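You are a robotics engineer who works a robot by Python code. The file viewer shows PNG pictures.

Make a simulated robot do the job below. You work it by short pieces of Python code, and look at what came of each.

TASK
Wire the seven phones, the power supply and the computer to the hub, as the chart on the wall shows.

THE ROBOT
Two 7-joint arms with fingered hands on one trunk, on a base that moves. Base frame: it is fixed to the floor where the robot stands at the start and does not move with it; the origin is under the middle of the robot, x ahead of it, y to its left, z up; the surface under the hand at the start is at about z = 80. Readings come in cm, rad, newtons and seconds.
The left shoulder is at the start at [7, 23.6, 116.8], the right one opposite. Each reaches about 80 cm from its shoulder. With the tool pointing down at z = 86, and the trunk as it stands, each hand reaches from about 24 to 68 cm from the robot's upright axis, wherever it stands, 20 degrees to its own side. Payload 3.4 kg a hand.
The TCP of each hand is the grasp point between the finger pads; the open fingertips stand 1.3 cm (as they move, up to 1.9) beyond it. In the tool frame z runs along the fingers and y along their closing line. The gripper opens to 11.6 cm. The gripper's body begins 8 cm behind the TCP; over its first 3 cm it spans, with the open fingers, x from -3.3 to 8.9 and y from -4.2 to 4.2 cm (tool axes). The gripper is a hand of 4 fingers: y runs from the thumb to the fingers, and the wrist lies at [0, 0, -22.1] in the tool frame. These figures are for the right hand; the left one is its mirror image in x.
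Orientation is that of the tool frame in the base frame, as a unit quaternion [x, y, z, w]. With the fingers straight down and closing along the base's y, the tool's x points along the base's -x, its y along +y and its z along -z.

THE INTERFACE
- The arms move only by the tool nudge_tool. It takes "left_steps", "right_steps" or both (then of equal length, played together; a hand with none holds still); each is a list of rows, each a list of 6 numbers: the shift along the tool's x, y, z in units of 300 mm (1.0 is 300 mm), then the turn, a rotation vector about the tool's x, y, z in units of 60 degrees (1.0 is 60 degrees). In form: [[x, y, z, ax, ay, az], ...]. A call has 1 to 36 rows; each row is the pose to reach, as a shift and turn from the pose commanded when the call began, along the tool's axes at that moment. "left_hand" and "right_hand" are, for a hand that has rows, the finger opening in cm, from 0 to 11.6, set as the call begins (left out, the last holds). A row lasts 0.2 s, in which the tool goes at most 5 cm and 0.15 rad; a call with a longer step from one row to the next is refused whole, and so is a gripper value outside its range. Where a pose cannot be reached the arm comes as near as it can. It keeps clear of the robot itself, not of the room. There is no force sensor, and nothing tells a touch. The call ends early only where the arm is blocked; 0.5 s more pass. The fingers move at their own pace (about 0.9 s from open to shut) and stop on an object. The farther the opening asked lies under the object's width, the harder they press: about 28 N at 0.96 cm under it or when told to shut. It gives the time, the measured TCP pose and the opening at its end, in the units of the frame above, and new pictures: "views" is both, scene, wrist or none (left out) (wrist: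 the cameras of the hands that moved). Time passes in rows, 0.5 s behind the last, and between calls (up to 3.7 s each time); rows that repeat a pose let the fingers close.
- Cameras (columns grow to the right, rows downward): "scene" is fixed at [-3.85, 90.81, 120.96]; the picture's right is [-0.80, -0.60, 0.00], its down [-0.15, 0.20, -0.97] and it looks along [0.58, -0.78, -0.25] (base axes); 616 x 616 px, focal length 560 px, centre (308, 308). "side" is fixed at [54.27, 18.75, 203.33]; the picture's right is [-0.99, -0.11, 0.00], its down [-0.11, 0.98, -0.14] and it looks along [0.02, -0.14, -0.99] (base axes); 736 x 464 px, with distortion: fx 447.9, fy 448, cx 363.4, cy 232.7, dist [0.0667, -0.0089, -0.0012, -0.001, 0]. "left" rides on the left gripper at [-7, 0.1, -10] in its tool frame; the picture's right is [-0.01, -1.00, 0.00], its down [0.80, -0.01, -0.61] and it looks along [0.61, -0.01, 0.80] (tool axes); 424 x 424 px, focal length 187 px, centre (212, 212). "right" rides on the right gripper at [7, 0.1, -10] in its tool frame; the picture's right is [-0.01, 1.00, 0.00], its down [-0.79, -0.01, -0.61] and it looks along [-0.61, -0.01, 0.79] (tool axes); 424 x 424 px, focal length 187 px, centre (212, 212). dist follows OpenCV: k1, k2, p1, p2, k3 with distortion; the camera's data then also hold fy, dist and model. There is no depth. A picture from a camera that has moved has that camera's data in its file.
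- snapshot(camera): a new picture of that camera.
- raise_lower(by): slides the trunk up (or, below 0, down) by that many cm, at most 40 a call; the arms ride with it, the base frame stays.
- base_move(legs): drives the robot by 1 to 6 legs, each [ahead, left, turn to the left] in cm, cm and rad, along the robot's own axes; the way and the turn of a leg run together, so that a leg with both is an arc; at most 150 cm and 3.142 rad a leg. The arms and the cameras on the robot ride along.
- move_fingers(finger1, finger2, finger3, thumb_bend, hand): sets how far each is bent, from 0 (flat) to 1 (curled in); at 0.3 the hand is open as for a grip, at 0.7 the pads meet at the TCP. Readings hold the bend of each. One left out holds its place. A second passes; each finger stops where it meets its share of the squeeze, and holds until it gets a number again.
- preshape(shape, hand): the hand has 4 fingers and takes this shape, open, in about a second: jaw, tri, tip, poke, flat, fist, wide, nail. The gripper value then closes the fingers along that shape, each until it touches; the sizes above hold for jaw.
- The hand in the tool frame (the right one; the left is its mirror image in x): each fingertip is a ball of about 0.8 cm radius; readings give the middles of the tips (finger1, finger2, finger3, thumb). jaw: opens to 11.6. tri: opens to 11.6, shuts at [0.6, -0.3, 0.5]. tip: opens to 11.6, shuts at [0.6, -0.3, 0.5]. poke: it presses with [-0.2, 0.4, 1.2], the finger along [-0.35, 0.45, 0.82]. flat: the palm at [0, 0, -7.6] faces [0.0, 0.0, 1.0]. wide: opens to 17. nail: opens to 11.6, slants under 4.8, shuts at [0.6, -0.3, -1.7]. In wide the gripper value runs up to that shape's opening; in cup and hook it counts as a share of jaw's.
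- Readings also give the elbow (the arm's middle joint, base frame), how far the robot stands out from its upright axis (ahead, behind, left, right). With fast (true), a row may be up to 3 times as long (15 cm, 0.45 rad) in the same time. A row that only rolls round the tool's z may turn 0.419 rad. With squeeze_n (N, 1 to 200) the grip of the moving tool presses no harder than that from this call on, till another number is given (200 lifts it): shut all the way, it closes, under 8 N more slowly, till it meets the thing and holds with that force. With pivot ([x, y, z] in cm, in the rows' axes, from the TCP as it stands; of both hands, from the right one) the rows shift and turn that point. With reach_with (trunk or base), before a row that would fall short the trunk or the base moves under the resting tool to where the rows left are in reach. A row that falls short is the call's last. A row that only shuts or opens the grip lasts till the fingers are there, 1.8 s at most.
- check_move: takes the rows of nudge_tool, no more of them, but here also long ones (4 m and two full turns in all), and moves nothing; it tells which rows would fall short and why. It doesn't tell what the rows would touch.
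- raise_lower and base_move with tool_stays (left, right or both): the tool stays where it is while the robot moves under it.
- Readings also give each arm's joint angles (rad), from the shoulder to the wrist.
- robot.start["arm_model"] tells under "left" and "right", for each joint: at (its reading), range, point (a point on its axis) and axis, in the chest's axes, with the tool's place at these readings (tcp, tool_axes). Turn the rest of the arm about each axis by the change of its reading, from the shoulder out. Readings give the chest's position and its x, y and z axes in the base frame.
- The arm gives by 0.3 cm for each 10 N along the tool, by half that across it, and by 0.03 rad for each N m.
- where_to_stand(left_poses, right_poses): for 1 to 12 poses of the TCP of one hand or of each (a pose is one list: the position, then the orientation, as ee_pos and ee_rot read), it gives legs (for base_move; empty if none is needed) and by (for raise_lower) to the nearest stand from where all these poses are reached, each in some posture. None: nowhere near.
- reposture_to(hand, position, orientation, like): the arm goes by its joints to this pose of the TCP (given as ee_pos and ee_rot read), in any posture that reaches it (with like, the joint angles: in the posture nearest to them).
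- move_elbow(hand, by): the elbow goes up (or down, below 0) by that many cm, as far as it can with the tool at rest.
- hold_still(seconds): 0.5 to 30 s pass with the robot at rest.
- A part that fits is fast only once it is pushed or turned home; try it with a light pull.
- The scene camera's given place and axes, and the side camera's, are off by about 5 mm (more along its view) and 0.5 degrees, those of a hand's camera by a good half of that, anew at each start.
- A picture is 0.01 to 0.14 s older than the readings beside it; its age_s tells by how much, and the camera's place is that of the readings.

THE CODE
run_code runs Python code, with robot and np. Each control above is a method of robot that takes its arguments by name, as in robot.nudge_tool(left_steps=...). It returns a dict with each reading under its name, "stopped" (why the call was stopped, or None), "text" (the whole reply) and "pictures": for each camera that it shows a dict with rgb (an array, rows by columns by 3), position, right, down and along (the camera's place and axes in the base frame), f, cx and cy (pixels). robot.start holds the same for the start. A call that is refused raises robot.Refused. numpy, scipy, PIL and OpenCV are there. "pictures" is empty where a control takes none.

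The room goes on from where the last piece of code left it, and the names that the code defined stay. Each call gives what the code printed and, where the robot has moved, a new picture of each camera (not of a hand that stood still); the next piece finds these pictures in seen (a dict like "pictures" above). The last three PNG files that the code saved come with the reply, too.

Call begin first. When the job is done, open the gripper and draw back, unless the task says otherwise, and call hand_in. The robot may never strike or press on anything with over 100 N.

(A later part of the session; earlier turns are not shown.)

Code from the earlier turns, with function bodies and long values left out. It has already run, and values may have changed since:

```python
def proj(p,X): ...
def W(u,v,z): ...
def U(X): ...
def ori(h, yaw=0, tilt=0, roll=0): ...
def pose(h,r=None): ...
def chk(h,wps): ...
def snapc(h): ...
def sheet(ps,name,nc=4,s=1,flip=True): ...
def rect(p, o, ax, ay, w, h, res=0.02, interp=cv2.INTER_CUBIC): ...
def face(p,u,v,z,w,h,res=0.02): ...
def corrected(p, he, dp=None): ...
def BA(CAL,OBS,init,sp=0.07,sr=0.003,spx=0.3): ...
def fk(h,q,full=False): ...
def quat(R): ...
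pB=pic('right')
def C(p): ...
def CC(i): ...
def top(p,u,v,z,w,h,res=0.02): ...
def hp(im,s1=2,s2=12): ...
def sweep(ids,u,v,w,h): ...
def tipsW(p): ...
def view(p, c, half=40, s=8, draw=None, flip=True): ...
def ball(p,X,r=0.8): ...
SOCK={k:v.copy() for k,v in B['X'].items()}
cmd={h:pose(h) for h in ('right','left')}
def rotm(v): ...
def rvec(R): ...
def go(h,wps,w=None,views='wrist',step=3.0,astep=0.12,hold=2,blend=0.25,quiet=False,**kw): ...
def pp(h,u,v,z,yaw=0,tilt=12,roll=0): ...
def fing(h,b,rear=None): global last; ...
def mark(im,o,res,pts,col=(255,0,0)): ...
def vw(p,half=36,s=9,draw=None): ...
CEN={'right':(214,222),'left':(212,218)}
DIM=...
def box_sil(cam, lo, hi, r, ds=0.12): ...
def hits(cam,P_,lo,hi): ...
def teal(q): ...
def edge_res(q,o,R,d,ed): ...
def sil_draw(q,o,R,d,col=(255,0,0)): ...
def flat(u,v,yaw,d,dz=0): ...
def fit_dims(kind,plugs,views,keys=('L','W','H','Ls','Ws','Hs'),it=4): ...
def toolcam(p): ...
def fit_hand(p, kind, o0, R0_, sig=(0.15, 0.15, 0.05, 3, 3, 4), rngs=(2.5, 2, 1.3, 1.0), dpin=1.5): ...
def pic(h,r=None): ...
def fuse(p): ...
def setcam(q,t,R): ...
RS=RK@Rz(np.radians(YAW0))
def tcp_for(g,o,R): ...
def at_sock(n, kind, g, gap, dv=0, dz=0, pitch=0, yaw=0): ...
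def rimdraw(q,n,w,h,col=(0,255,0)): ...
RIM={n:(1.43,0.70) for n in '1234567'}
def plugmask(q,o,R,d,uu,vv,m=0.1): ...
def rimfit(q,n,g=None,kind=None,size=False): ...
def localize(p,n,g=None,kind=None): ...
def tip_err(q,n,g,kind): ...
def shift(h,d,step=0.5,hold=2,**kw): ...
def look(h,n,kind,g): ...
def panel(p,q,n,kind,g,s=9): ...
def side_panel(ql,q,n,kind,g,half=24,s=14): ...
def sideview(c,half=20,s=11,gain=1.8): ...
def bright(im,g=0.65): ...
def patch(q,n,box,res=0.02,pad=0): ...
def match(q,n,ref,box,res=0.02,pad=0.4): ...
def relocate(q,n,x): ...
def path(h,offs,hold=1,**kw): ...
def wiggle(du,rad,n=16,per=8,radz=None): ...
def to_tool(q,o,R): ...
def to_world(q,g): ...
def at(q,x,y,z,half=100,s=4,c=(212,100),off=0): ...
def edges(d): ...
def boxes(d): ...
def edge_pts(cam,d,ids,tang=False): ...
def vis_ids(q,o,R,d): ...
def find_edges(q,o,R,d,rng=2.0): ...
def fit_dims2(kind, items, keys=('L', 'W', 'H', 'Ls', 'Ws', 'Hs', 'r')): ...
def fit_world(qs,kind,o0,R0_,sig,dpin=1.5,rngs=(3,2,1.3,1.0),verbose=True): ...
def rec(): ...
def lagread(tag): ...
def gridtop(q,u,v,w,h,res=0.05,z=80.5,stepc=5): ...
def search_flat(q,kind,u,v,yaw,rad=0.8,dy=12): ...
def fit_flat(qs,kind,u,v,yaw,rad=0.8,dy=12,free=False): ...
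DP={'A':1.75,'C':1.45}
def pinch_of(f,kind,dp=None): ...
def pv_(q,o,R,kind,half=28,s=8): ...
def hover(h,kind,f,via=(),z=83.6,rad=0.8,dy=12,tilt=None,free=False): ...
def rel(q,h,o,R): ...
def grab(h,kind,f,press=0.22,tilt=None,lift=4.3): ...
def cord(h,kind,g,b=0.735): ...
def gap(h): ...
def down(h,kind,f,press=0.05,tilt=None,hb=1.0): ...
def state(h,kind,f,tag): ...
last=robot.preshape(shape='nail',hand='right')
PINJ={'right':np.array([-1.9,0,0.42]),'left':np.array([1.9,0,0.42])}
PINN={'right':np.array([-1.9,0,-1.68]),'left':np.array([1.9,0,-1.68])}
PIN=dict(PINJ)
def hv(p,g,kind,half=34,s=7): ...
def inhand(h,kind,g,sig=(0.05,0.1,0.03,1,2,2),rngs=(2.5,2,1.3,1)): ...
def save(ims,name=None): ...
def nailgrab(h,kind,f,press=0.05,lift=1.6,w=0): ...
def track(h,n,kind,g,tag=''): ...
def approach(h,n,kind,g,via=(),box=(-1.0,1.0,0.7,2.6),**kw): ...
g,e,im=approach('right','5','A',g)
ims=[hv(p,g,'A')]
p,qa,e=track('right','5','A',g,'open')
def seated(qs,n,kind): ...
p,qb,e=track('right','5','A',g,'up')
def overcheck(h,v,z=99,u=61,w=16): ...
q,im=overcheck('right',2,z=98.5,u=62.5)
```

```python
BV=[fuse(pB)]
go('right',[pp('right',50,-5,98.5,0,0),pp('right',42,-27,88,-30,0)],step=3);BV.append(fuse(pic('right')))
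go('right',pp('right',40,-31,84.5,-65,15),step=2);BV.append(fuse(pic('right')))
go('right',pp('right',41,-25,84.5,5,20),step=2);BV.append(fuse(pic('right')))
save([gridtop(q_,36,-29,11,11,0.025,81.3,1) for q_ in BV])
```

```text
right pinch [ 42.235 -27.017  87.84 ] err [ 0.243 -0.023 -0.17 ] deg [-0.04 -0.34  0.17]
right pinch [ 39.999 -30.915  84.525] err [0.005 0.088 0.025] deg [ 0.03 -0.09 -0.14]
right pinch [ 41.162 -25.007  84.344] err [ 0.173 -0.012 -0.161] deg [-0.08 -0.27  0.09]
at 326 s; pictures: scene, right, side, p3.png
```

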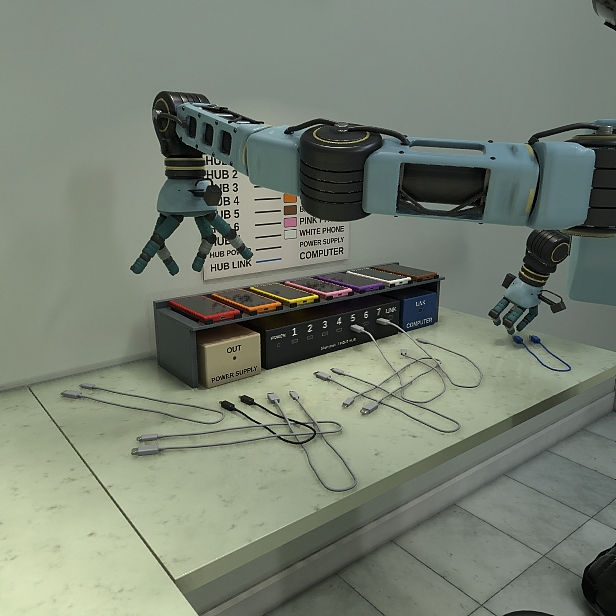

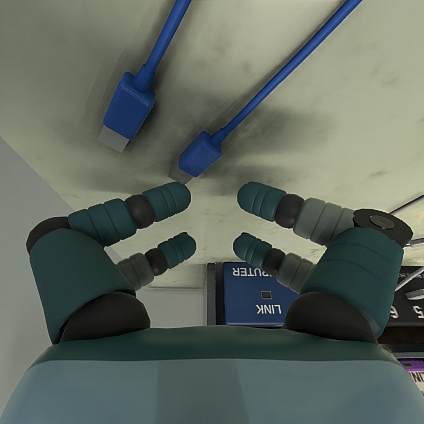

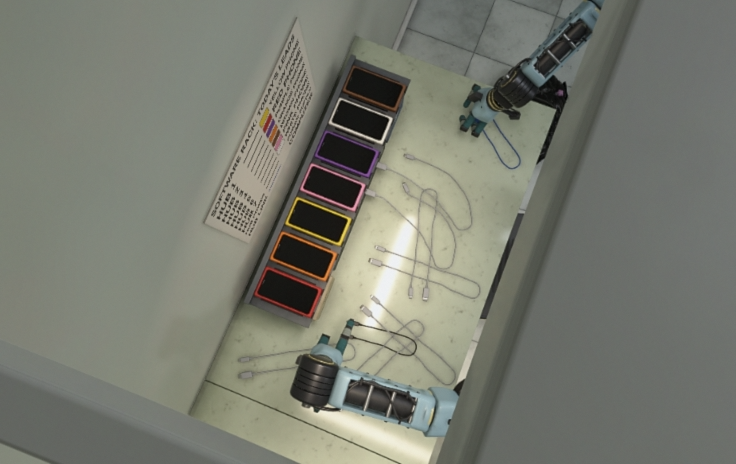

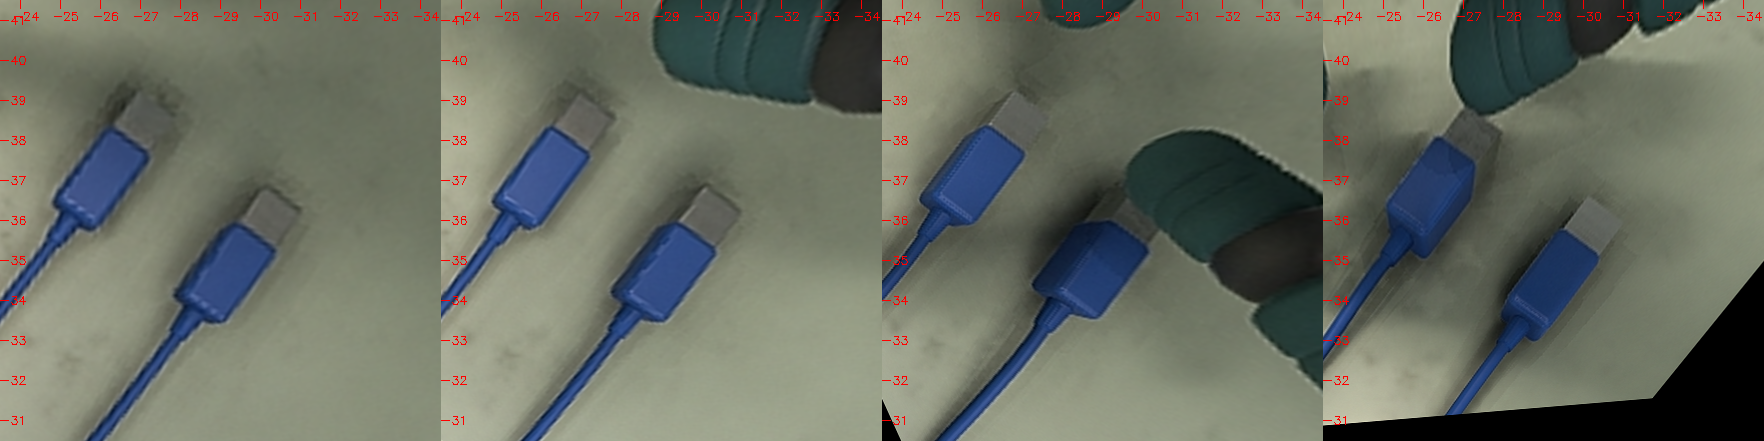

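```python
DIM['B']=dict(L=2.2,W=1.35,H=1.15,Ls=1.2,Ws=1.15,Hs=0.78,r=0.12,cl=0.17,ch=0.14,cw=0.12)
out=[]
for a in ((37.9,-26.75,-34),(35.55,-29.9,-34)):
    it=[(q_,a) for q_ in BV];dB,ps=fit_dims2('B',it);print([U(o).round(2) for o,R in ps])
    out+=[bright(view(q_,proj(q_,o-R[:,0]*0.5)[0],hf,110/hf,sil_draw(q_,o,R,dB)),.8) for (q_,_),(o,R),hf in zip(it,ps,(30,36,44,56))]
save(out)
for i,n in ((1,'L'),(2,'L'),(2,'CL'),(0,'CL'),(10,'P'),(11,'P'),(12,'OUT'),(16,'P'),(16,'OUT'),(0,'purple'),(1,'white'),(2,'brown')):
    print(n,rimfit(CC(i),n,size=True))
```

```text
B {'L': 2.396, 'W': 1.392, 'H': 1.145, 'Ls': 1.183, 'Ws': 1.077, 'Hs': 0.819, 'r': 0.267, 'cl': 0.17, 'ch': 0.14, 'cw': 0.12} mean dz 0.014
[array([ 38.11, -26.81,  80.68]), array([ 38.1 , -26.83,  80.65]), array([ 38.03, -26.91,  80.67]), array([ 38.01, -26.9 ,  80.66])]
B {'L': 2.356, 'W': 1.371, 'H': 1.152, 'Ls': 1.254, 'Ws': 1.138, 'Hs': 0.845, 'r': 0.185, 'cl': 0.17, 'ch': 0.14, 'cw': 0.12} mean dz 0.007
[array([ 35.64, -30.02,  80.7 ]), array([ 35.65, -29.99,  80.71]), array([ 35.68, -29.93,  80.6 ]), array([ 35.62, -30.05,  80.64])]
L (array([0.011, 0.005, 1.335, 0.99 ]), np.float64(0.9711138069792025))
L (array([-0.021,  0.026,  1.352,  0.965]), np.float64(0.9448430398586481))
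CL (array([-0.019,  0.026,  1.337,  0.979]), np.float64(0.9626809706884462))
CL (array([-0.012,  0.005,  1.333,  0.947]), np.float64(0.915109755113182))
P (array([-0.006,  0.006,  0.703,  0.62 ]), np.float64(0.9368758195350808))
P (array([0.009, 0.022, 0.695, 0.62 ]), np.float64(0.8979115020027607))
OUT (array([ 0.022, -0.002,  0.523,  0.62 ]), np.float64(0.9874375981090389))
P (array([-0.001,  0.015,  0.692,  0.62 ]), np.float64(0.9718943567791039))
OUT (array([-0.015,  0.008,  0.586,  0.62 ]), np.float64(0.9934153767046507))
purple (array([-0.037, -0.23 ,  1.463,  0.525]), np.float64(0.55339145808907))
white (array([-0.039, -0.219,  0.97 ,  0.573]), np.float64(0.5308458099229711))
brown (array([-0.215, -0.202,  1.054,  0.419]), np.float64(0.38762676485435))
at 326 s; pictures: p4.png
```

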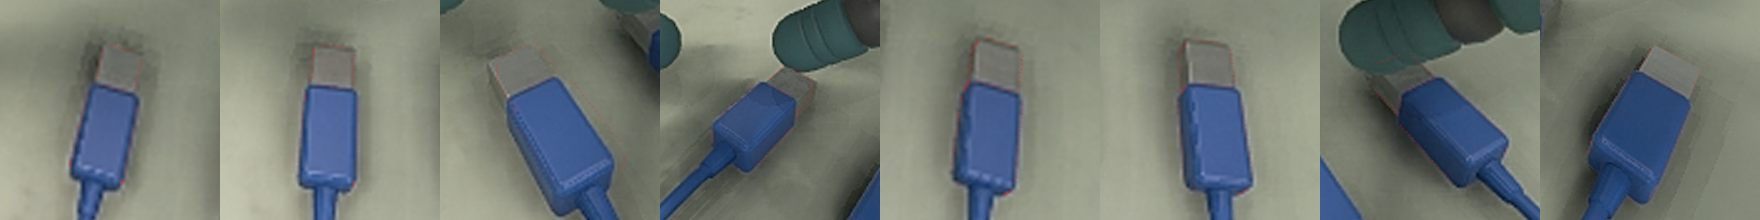

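```python
DIM['B']=dict(L=2.36,W=1.37,H=1.15,Ls=1.25,Ws=1.15,Hs=0.8,r=0.17,cl=0.17,ch=0.14,cw=0.12)
RIM.update(L=(1.34,0.98),CL=(1.34,0.98),P=(0.69,None),OUT=(0.62,None))
DP['B']=1.6;DP['C']=1.4
go('right',[pp('right',43,-20,90,0,0),pp('right',50,-8.7,89,-5,0)],w=2.1,step=3);q=fuse(pic('right'))
save([gridtop(q,47,-4,22,14,0.025,80.7,1)])
```

```text
right pinch [49.869 -8.636 88.939] err [-0.132  0.064 -0.06 ] deg [0.23 0.02 0.21]
at 329 s; pictures: scene, right, side, p5.png
```

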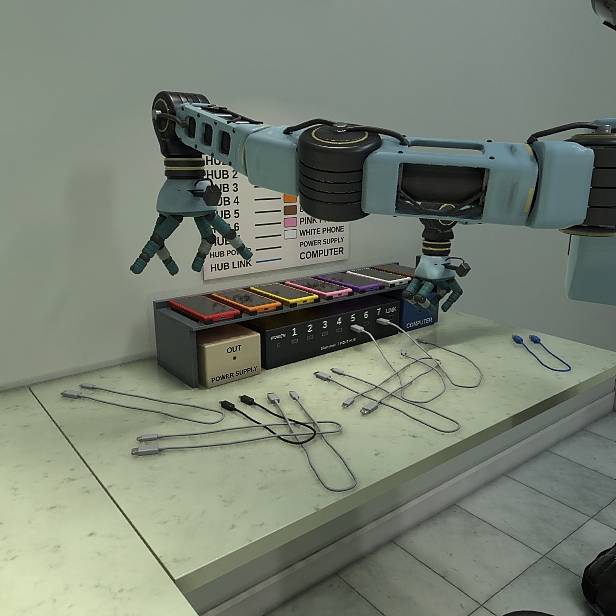

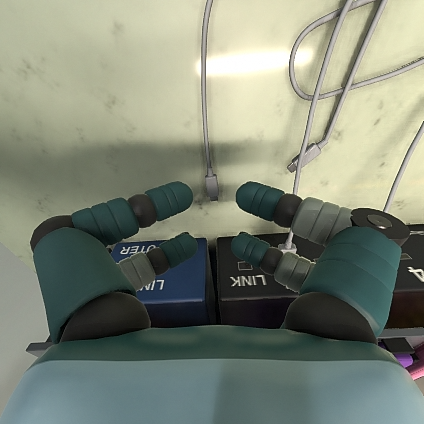

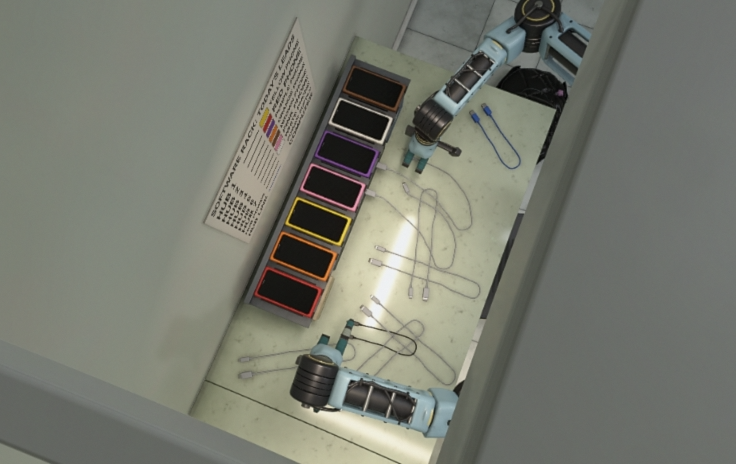

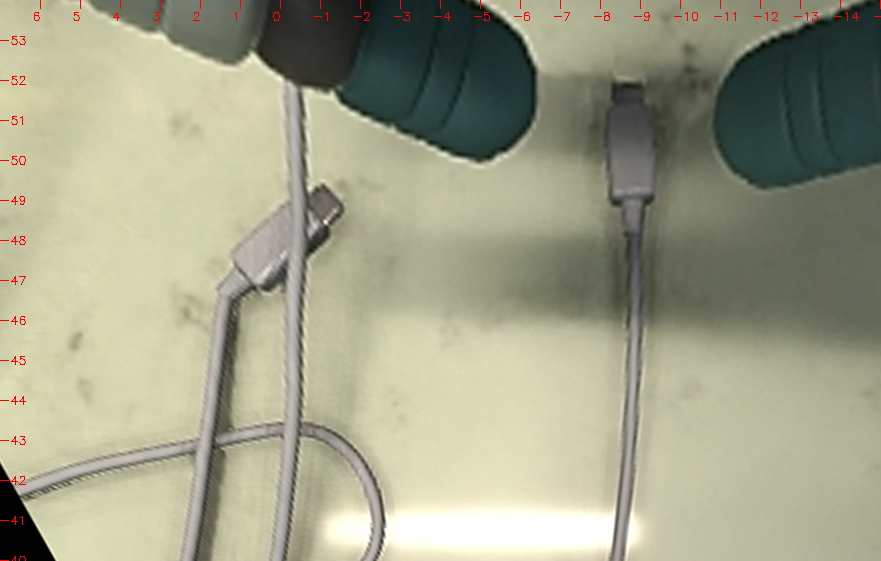

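```python
f=hover('right','C',np.array([51.3,-8.7,2.]),z=83,tilt=0,rad=0.6,dy=9)
g,ims=nailgrab('right','C',f)
save(ims)
```

```text
right pinch [49.937 -8.77  82.995] err [ 0.031 -0.013  0.   ] deg [ 0.21  0.15 -0.07]
plug [51.49 -8.66  1.79] moved [ 0.19  0.04 -0.21]
pinch in plug frame [-1.4  -0.05  1.38] yaw 4.3
down [-1.45  0.1   0.47] read-cmd z 0.09
shut [ 1.07 -1.61 -1.1  -1.76] [ 0.66 -1.85 -0.73 -1.84]
in hand: shift [-0.018  0.109 -0.282] roll,pitch,yaw [1.  0.7 0.1] n 20 med px 0.09
  pinch in plug [-1.45 -0.03  0.9 ] gaps 0.15 -0.21 pitch in hand 0.7
at 336 s; pictures: scene, right, side, p6.png, p0.png
```

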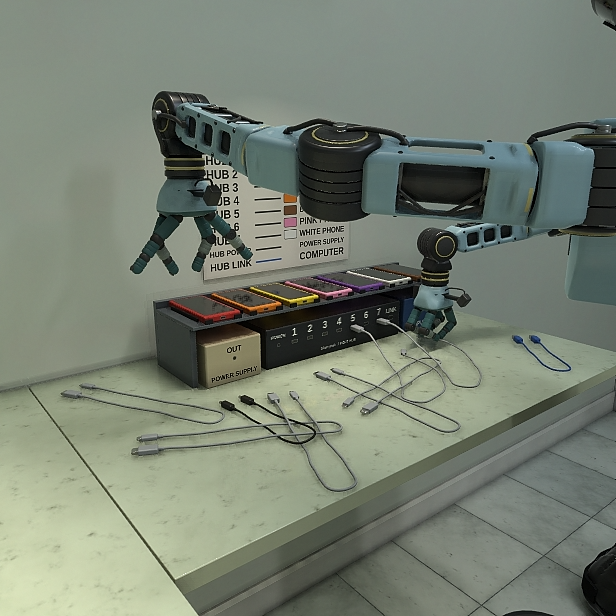

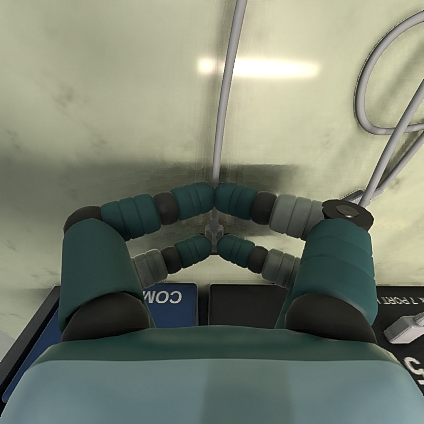

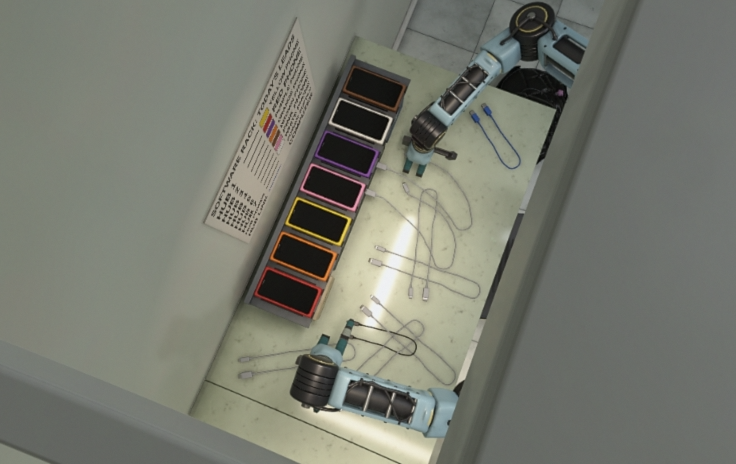

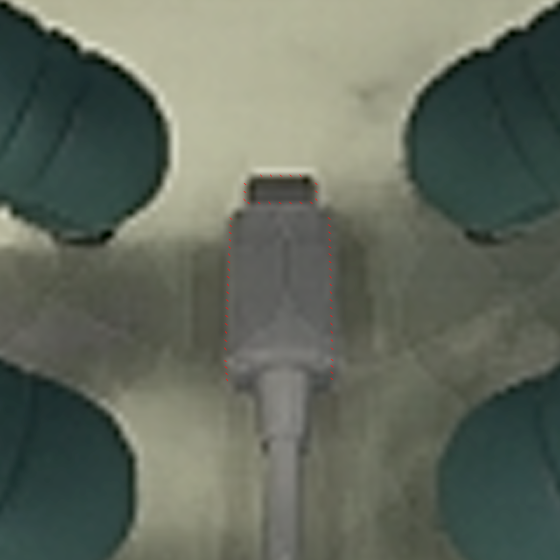

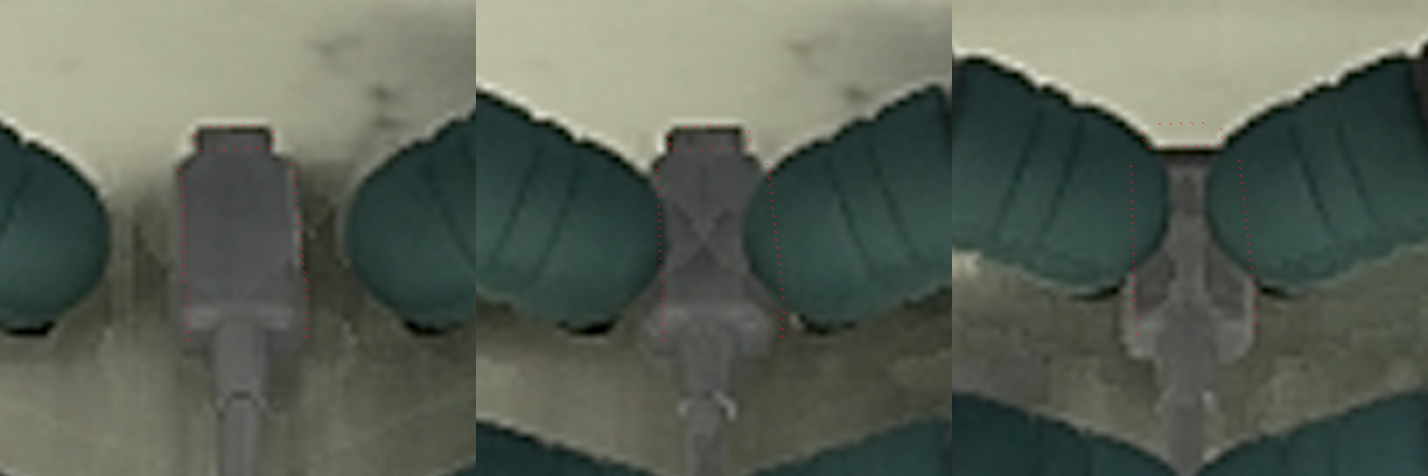

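```python
gC0=g
go('right',[pp('right',49,-8.7,86,3,0),pp('right',46,-8,90,0,0)],step=0.8);pr=pic('right');qr_=fuse(pr)
fing('left',0.12,0.12)
def sidepose(u,v,z,dist=7.5,yaw=-90,tilt=50):
    a=np.radians(yaw);return (W(u-dist*np.cos(a),v-dist*np.sin(a),z-1.0),ori('left',yaw,tilt))
wps=[(W(46,25,100),ori('left',-70,30)),sidepose(45.5,-8,90.5,14),sidepose(45.5,-8,89.3,8)]
print(chk('left',wps))
go('left',wps[:2],astep=0.14);go('left',wps[2],step=1.2);ql=fuse(pic('left'))
o,R=to_world(qr_,g)
save([bright(view(ql,proj(ql,o-R[:,0]*1.5)[0],40,9,sil_draw(ql,o,R,DIM['C'])),.8),hv(pr,g,'C',34,10)])
```

```text
right pinch [46.105 -8.122 89.82 ] err [ 0.105 -0.132 -0.18 ] deg [0.   0.   0.31]
left tips [1.84 6.67 0.2 ] [ 1.84 -6.78  0.16] gap 11.85 bend [0.12, 0.29, 0.28, 0.11]
every row is in reach
left fingertips at the last pose, as now bent (base frame): [[36.2, -8.6, 87.1], [36.8, -11.8, 89.6], [49.9, -15.4, 89.6], [52.0, -13.0, 87.1]]
left pinch [45.671  4.301 90.731] err [ 0.17  -0.153  0.05 ] deg [ 0.15  0.08 -0.04]
left pinch [45.449 -1.605 89.693] err [-0.05 -0.06  0.21] deg [ 0.11  0.12 -0.13]
at 347 s; pictures: scene, right, left, side, p1.png
```

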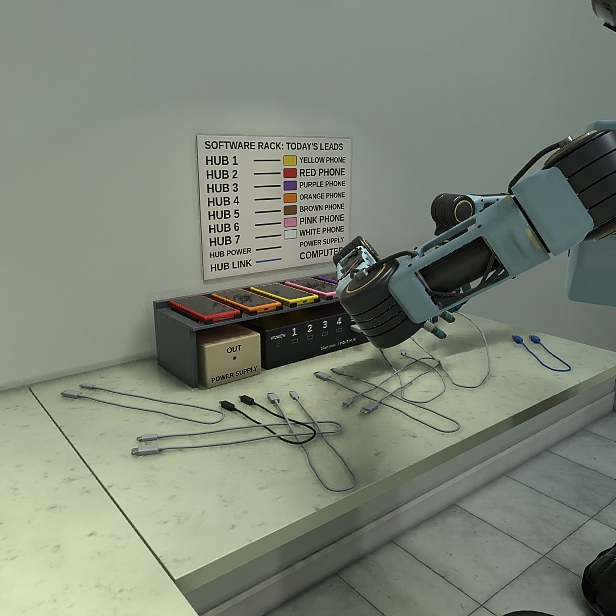

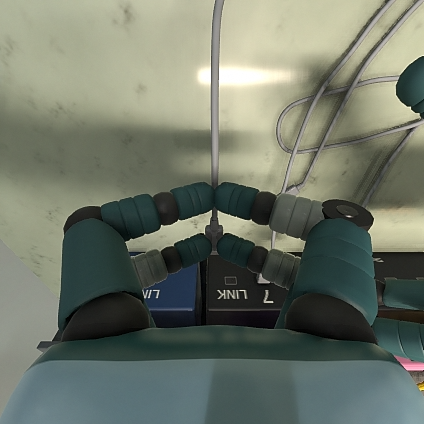

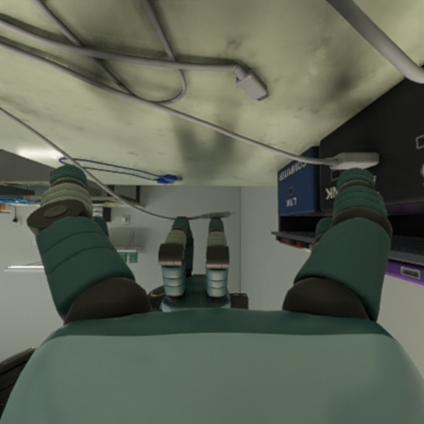

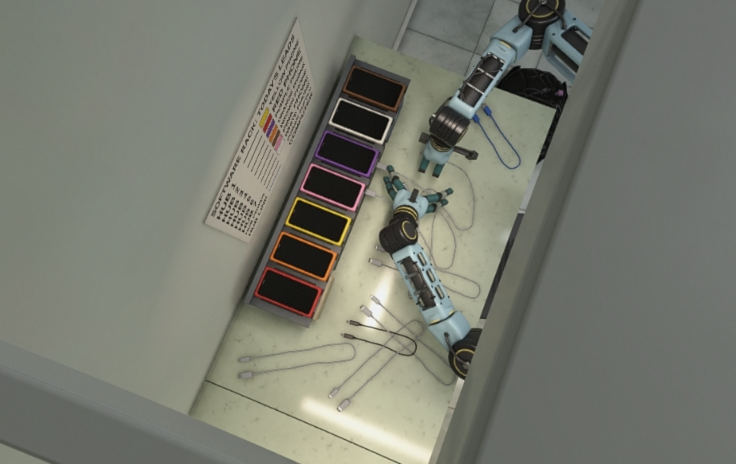

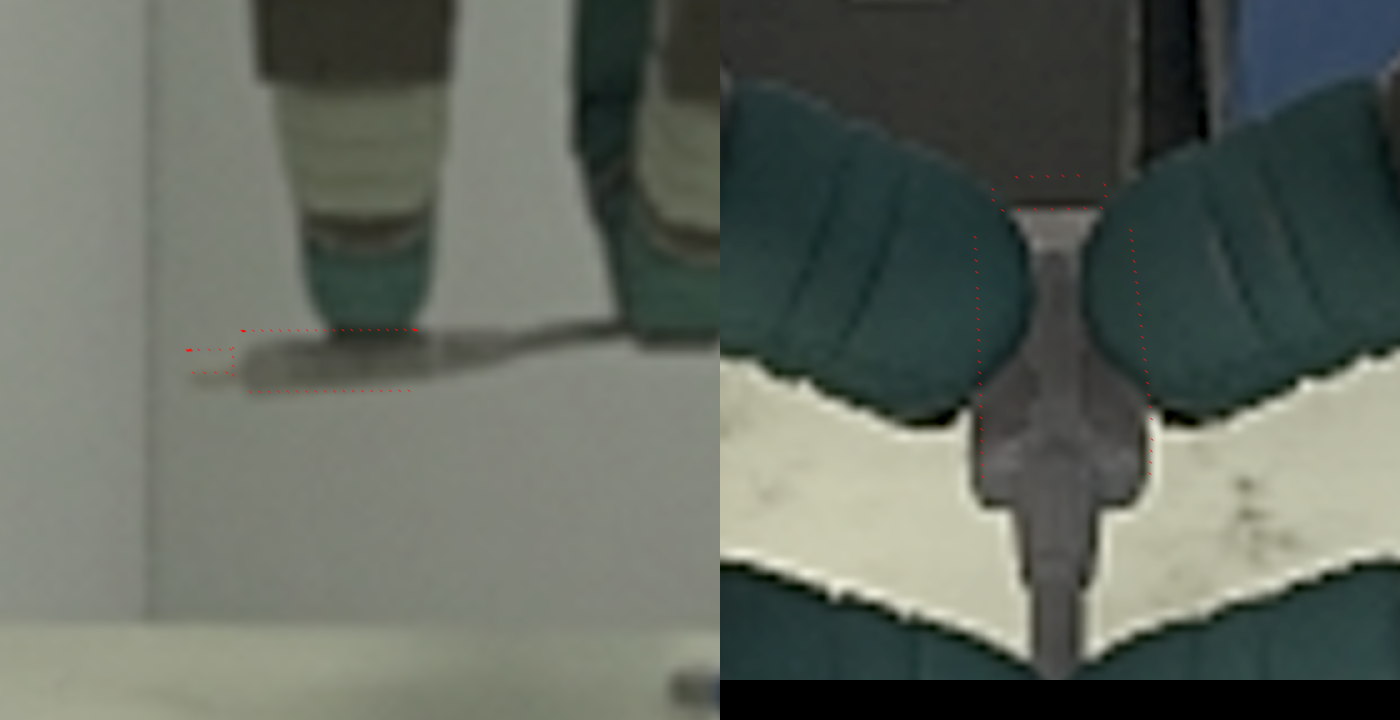

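```python
print('left elbow',last['left_elbow'])
go('left',[sidepose(45.5,-8,91,16),(W(44,28,101),ori('left',-60,25))],astep=0.14)
go('right',[pp('right',41,-11,86,-25,0),pp('right',36,-13,83,-55,0),pp('right',36,-13,81.6,-55,0)],step=1.2,astep=0.1)
shift('right',[0,0,0],w=2.3,hold=7);shift('right',[0,0,4],step=1);q=fuse(pic('right'))
save([gridtop(q,36,-12,18,12,0.03,80.7,1)]);print('left elbow',last['left_elbow'])
```

```text
left elbow [29.17, 28.22, 102.64]
left pinch [ 44.878  26.567 101.333] err [-0.069  0.213 -0.09 ] deg [-0.02  0.   -0.09]
right pinch [ 36.045 -13.047  81.697] err [ 0.058 -0.046  0.09 ] deg [-0.25 -0.03 -0.44]
left elbow [25.28, 43.42, 112.82]
at 357 s; pictures: scene, right, left, side, p2.png
```

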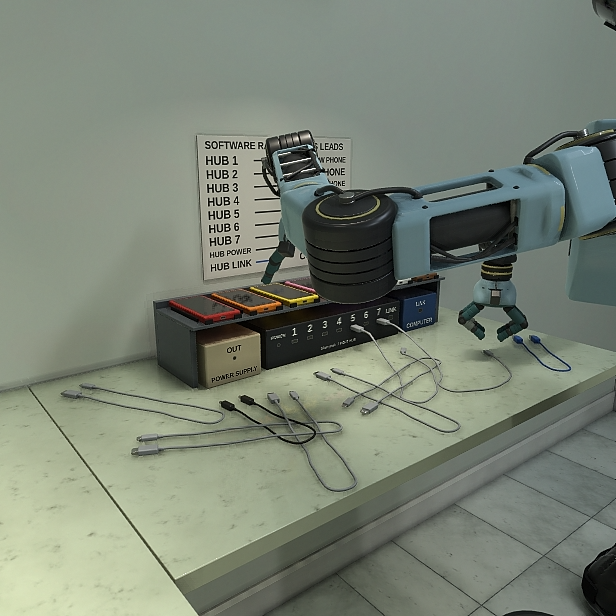

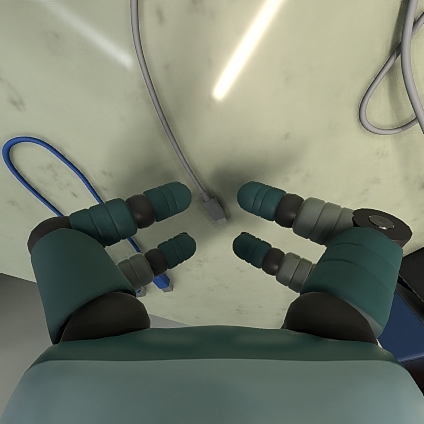

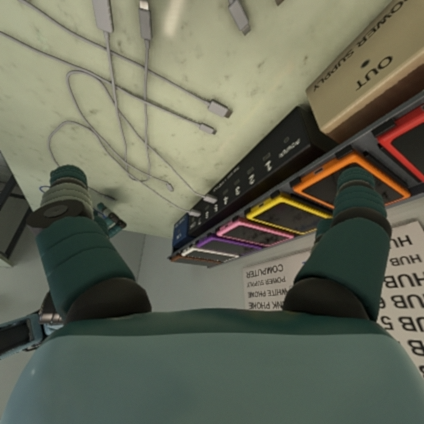

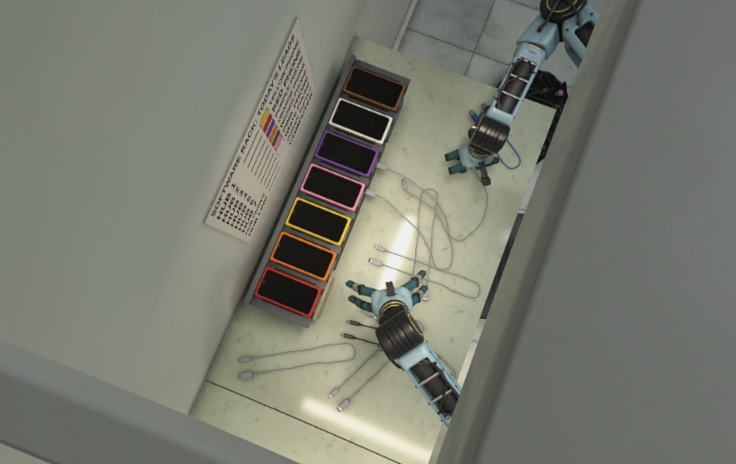

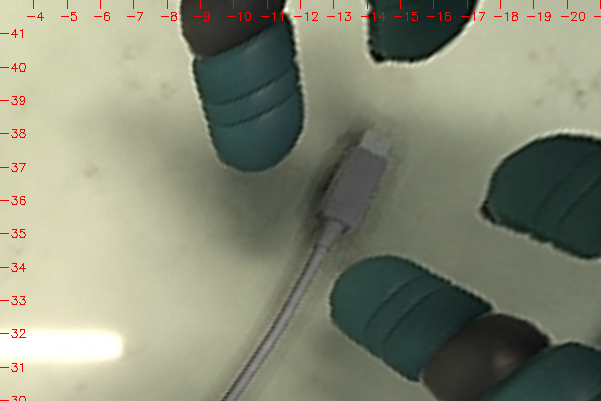

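```python
def mode(h,m,w=None):
    global last
    if m=='nail':
        last=robot.preshape(shape='nail',hand=h);PIN[h]=PINN[h];shift(h,[0,0,0],w=w or 2.4,hold=6)
    else:
        last=robot.preshape(shape='jaw',hand=h);PIN[h]=PINJ[h];shift(h,[0,0,0],squeeze_n=200,hold=1)
        fing(h,w or 0.63,0.0);fing(h,w or 0.63,0.0)
shift('right',[0,0,5],step=1.5);mode('right','jaw');CEN['right']=(214,222);TILT=12
f=hover('right','B',np.array([38.07,-26.85,-34.]),rad=0.4,dy=6)
def jawgrab(h,kind,f,b1,b2=0.76,lift=1.5):
    f3,im=down(h,kind,f,press=0.0,hb=1.0);q1=fuse(pic(h));g0=to_tool(q1,*flat(*f3,DIM[kind]))
    fing(h,b1);shift(h,[0,0,-0.2]);fing(h,b2);shift(h,[0,0,0]);p2=pic(h)
    shift(h,[0,0,lift],step=0.5)
    g,im2=inhand(h,kind,g0,sig=(0.08,0.15,0.1,3,2,3),rngs=(2.5,2,1.5,1))
    return g,[hv(q1,g0,kind),hv(p2,g0,kind),im2]
g,ims=jawgrab('right','B',f,0.658);save(ims)
```

```text
right tips [-1.94  2.59  0.84] [-1.83 -2.57  0.91] gap 3.56 bend [0.0, 0.56, 0.57, 0.11]
right tips [-1.96  1.86  0.41] [-1.86 -1.79  0.47] gap 2.05 bend [0.0, 0.63, 0.63, 0.11]
!! ['right hand out of reach, approached as far as the arm can: row 2 (row 2: joint 4 at its end (1 is at the shoulder); short by 2.4 cm and 0.07 rad)']
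right pinch [ 36.301 -15.916  88.198] err [-0.055 10.428  4.904] deg [  6.2    6.67 -16.27]
plug [ 38.2  -26.46 -25.98] moved [0.13 0.39 8.02]
!! ['right hand out of reach, approached as far as the arm can: row 2 (row 2: joint 4 at its end (1 is at the shoulder); short by 0.8 cm and 0.035 rad)']
pinch in plug frame [-6.13  8.34  7.13] yaw -25.7
down [-3.75  2.31  0.49] read-cmd z 0.05
right tips [-1.94  1.57  0.51] [-1.86 -1.58  0.4 ] gap 1.55 bend [0.0, 0.65, 0.65, 0.11]
right tips [-1.94  0.59  0.28] [-1.97 -0.61  0.13] gap -0.4 bend [0.0, 0.72, 0.72, 0.11]
in hand: shift [-0.011  0.189 -0.033] roll,pitch,yaw [ 1.   0.1 -3.7] n 25 med px 0.17
  pinch in plug [-3.83  1.98  0.7 ] gaps -0.4 16.79 pitch in hand 3.5
at 375 s; pictures: scene, right, side, p3.png, p4.png
```

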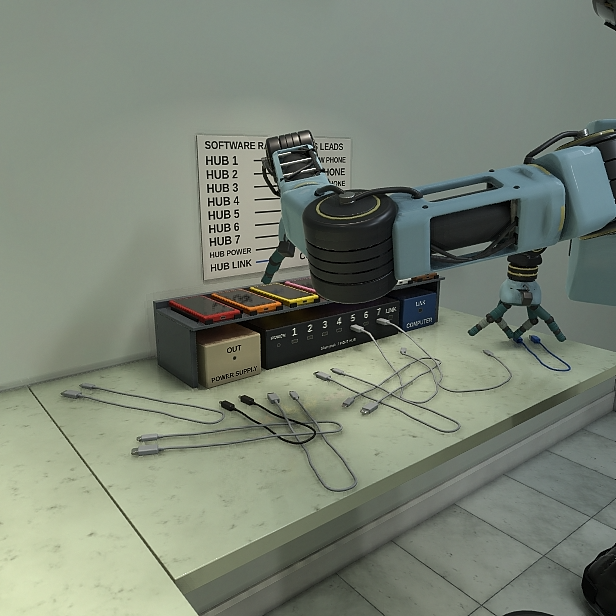

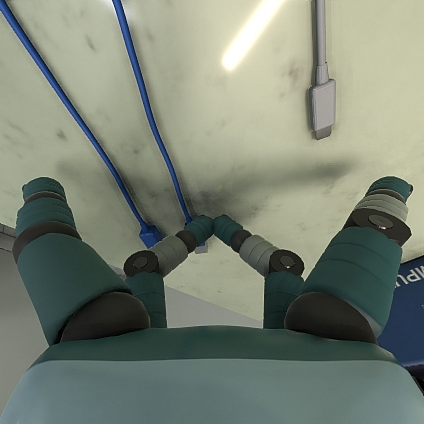

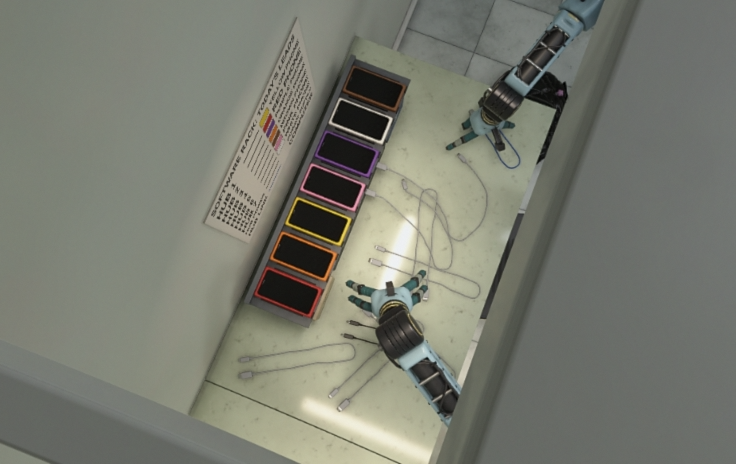

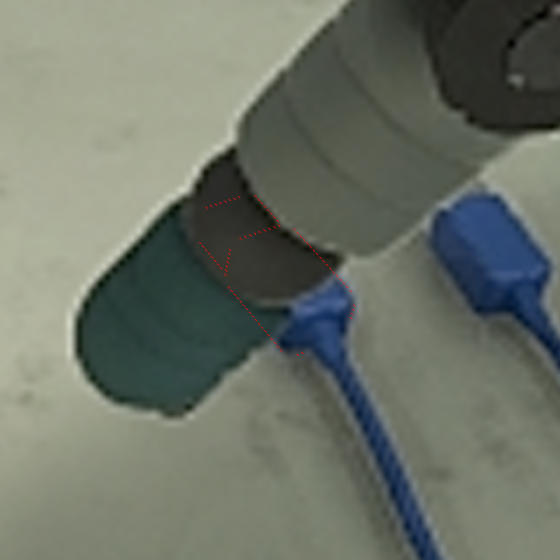

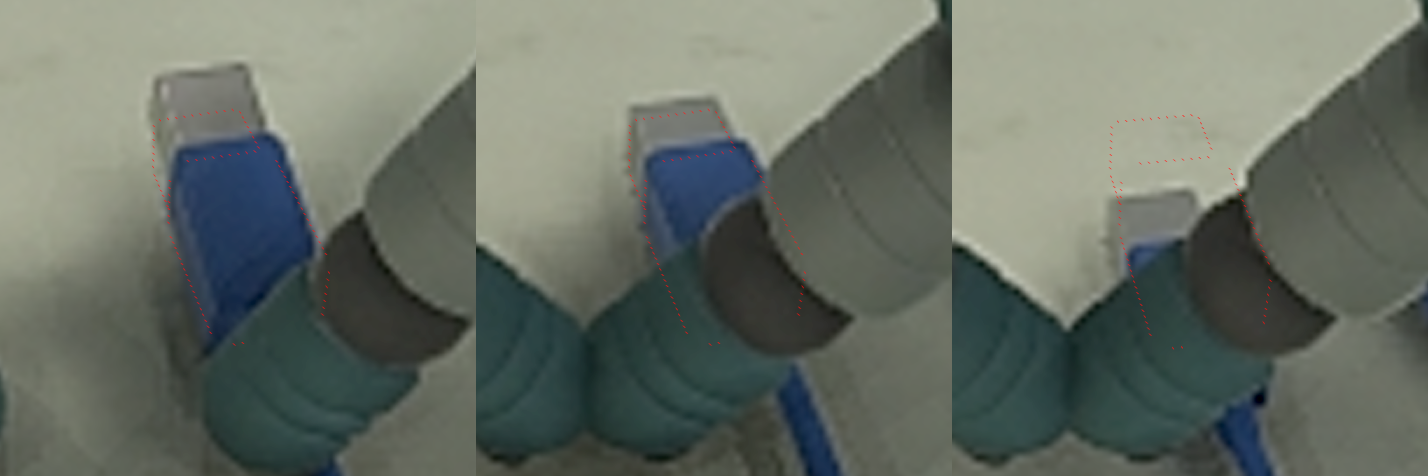

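```python
_go=go
def go(h,wps,*a,**k):
    r=_go(h,wps,*a,**k)
    if r['bad']: raise RuntimeError('move fell short')
    return r
def trunk(by):
    global last
    last=robot.raise_lower(by=by)
    for h in cmd: cmd[h]=pose(h)
    print('trunk',last['trunk travel left (down, up)'],last['chest position'],last['stopped'])
trunk(8)
fing('right',0.63)
f0=np.array([38.07,-26.85,-34.])
print(chk('right',[pp('right',*pinch_of(f0,'B'),87,-34,12),pp('right',*pinch_of(f0,'B'),81,-34,12),pp('right',*pinch_of(f0,'B'),86,-34,12),pp('right',52,-6,86,0,12)]))
f=hover('right','B',f0,rad=0.7,dy=12)
```

```text
trunk [-76.8, 17.2] [0.31, 0.04, 126.13] None
right tips [-1.9   1.84  0.49] [-1.89 -1.77  0.52] gap 2.01 bend [0.0, 0.63, 0.63, 0.11]
every row is in reach
right fingertips at the last pose, as now bent (base frame): [[47.1, -9.6, 86.7], [49.0, -17.9, 85.9], [48.0, -21.4, 85.9], [42.1, -27.3, 86.6]]
right pinch [ 36.666 -25.968  83.475] err [-0.078 -0.013 -0.126] deg [-0.02 -0.01  0.02]
plug [ 38.19 -26.97 -36.41] moved [ 0.12 -0.12 -2.41]
at 379 s; pictures: scene, right, left, side, p5.png
```

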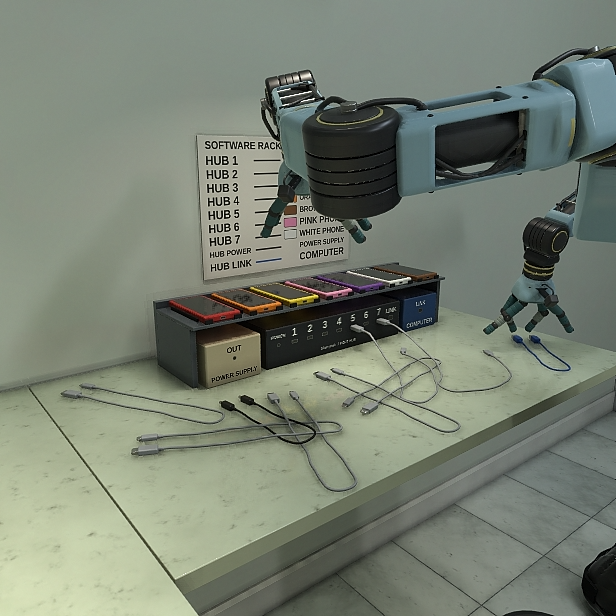

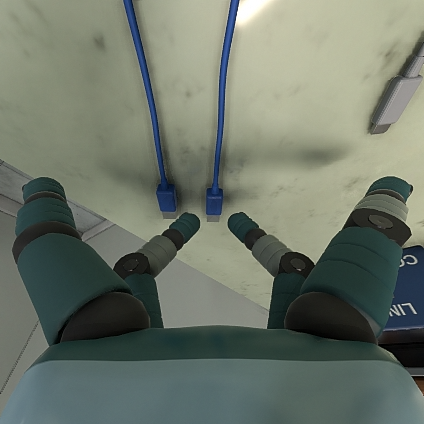

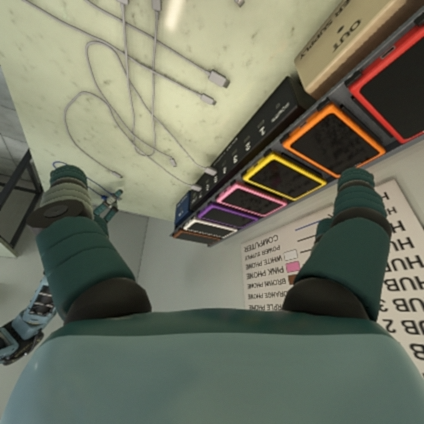

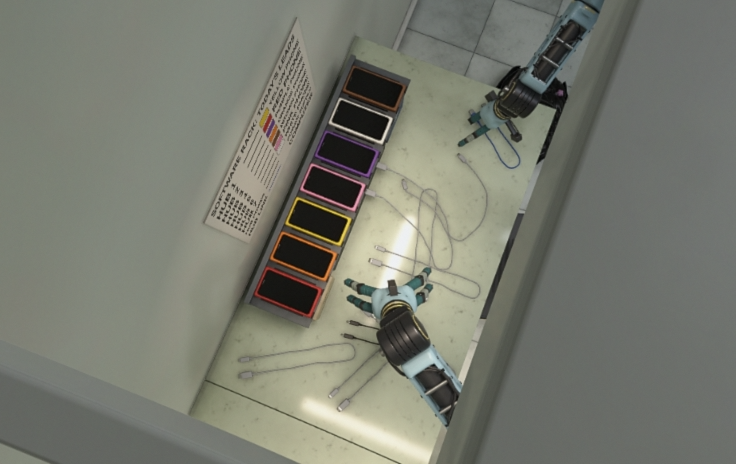

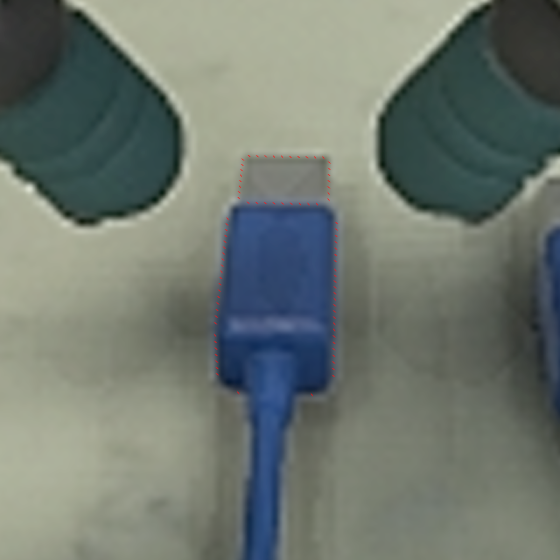

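```python
g,ims=jawgrab('right','B',f,0.658);save(ims)
```

```text
pinch in plug frame [-1.67 -0.04  1.18] yaw -36.8
down [-1.59  0.05  0.38] read-cmd z -0.01
right tips [-1.86  1.58  0.54] [-1.87 -1.54  0.52] gap 1.52 bend [0.0, 0.65, 0.65, 0.11]
right tips [-1.88  1.36  0.43] [-1.96 -1.23  0.42] gap 0.99 bend [0.0, 0.67, 0.67, 0.11]
in hand: shift [0.056 0.102 0.07 ] roll,pitch,yaw [-0.   0.1 -0.8] n 50 med px 0.02
  pinch in plug [-1.63  0.01  0.31] gaps 0.99 16.79 pitch in hand 11.9
at 386 s; pictures: scene, right, side, p6.png
```

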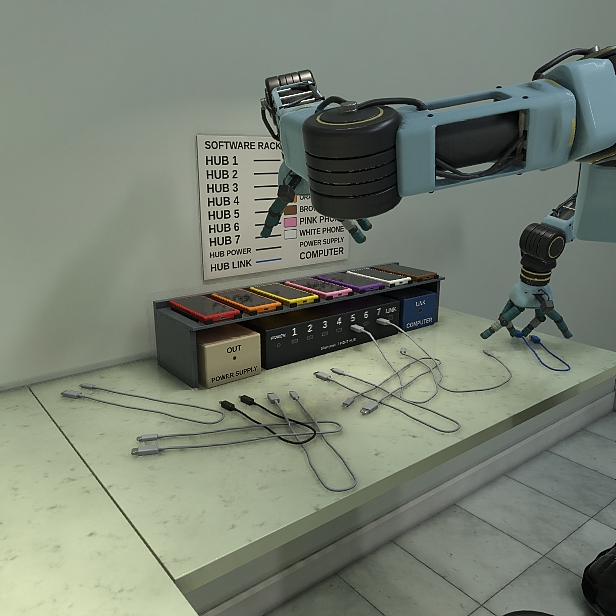

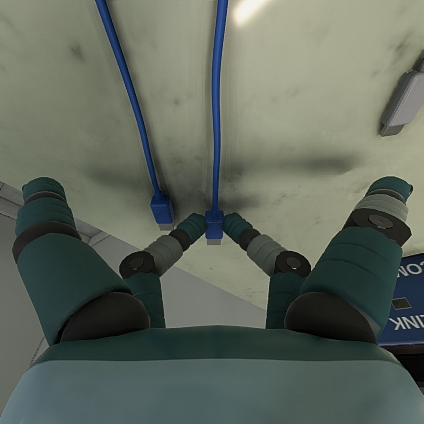

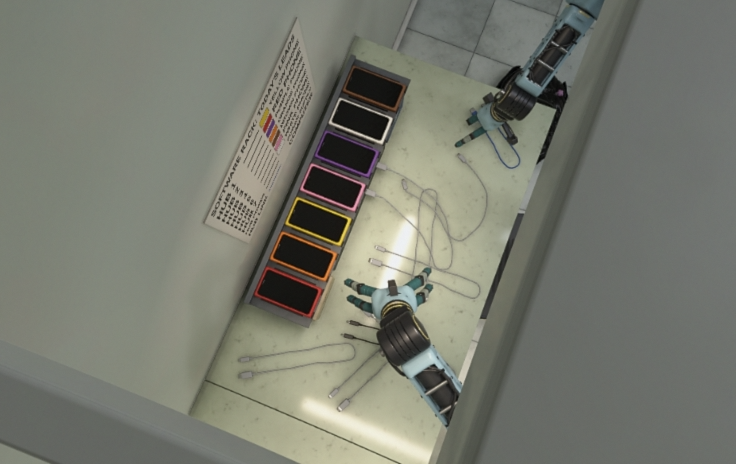

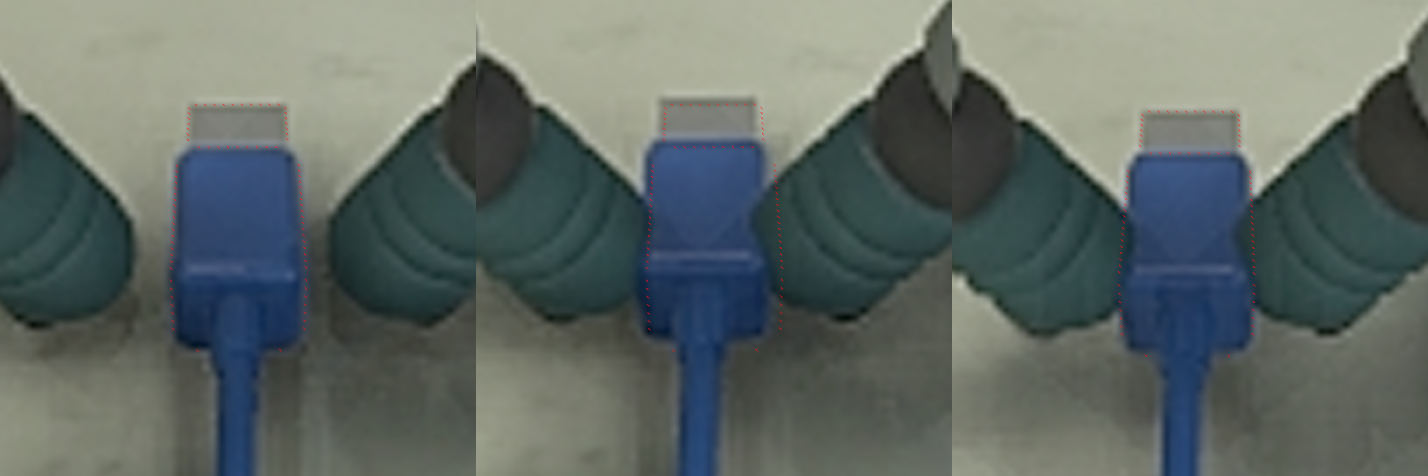

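```python
t,Rc=cmd['right'];go('right',(t+RS@np.array([1.5,0,3]),Rc),step=0.8,quiet=True)
def clamp(h,b=0.72):
    fing(h,None,0.3);fing(h,None,0.6);fing(h,None,b);shift(h,[0,0,0])
clamp('right');g,im=inhand('right','B',g);ims=[im]
g,e,im=approach('right','L','B',g,via=[pp('right',45,-20,86,0,12),pp('right',50,-11,86,10,12)],box=(-1.2,1.2,0.9,2.3));ims.append(im)
save(ims)
```

```text
right tips [-1.88  1.36  0.43] [-1.96 -1.23  0.42] gap 0.99 bend [0.21, 0.67, 0.68, 0.29]
right tips [-1.88  1.36  0.43] [-1.96 -1.23  0.42] gap 0.99 bend [0.48, 0.67, 0.68, 0.61]
right tips [-1.88  1.36  0.43] [-1.96 -1.23  0.42] gap 0.99 bend [0.68, 0.67, 0.68, 0.73]
in hand: shift [0.011 0.004 0.001] roll,pitch,yaw [-0.1  0.3 -0.2] n 53 med px 0.08
  pinch in plug [-1.64  0.01  0.31] gaps 0.99 -0.19 pitch in hand 12.2
right pinch [53.353 -5.839 85.151] err [-0.069  0.121 -0.048] deg [ 0.14 -0.27 -0.09]
in hand: shift [0.018 0.026 0.   ] roll,pitch,yaw [-0.1 -2.  -0.8] n 43 med px 0.1
  pinch in plug [-1.65 -0.02  0.31] gaps 0.99 -0.19 pitch in hand 10.3
 tip vs L: seen [-1.37  0.11  0.07] read [-1.34  0.12  0.12] cmd [-1.3   0.01  0.09] ang [ 0.1 -2.2 -0.9] r2 0.88
at 397 s; pictures: scene, right, side, p0.png
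```

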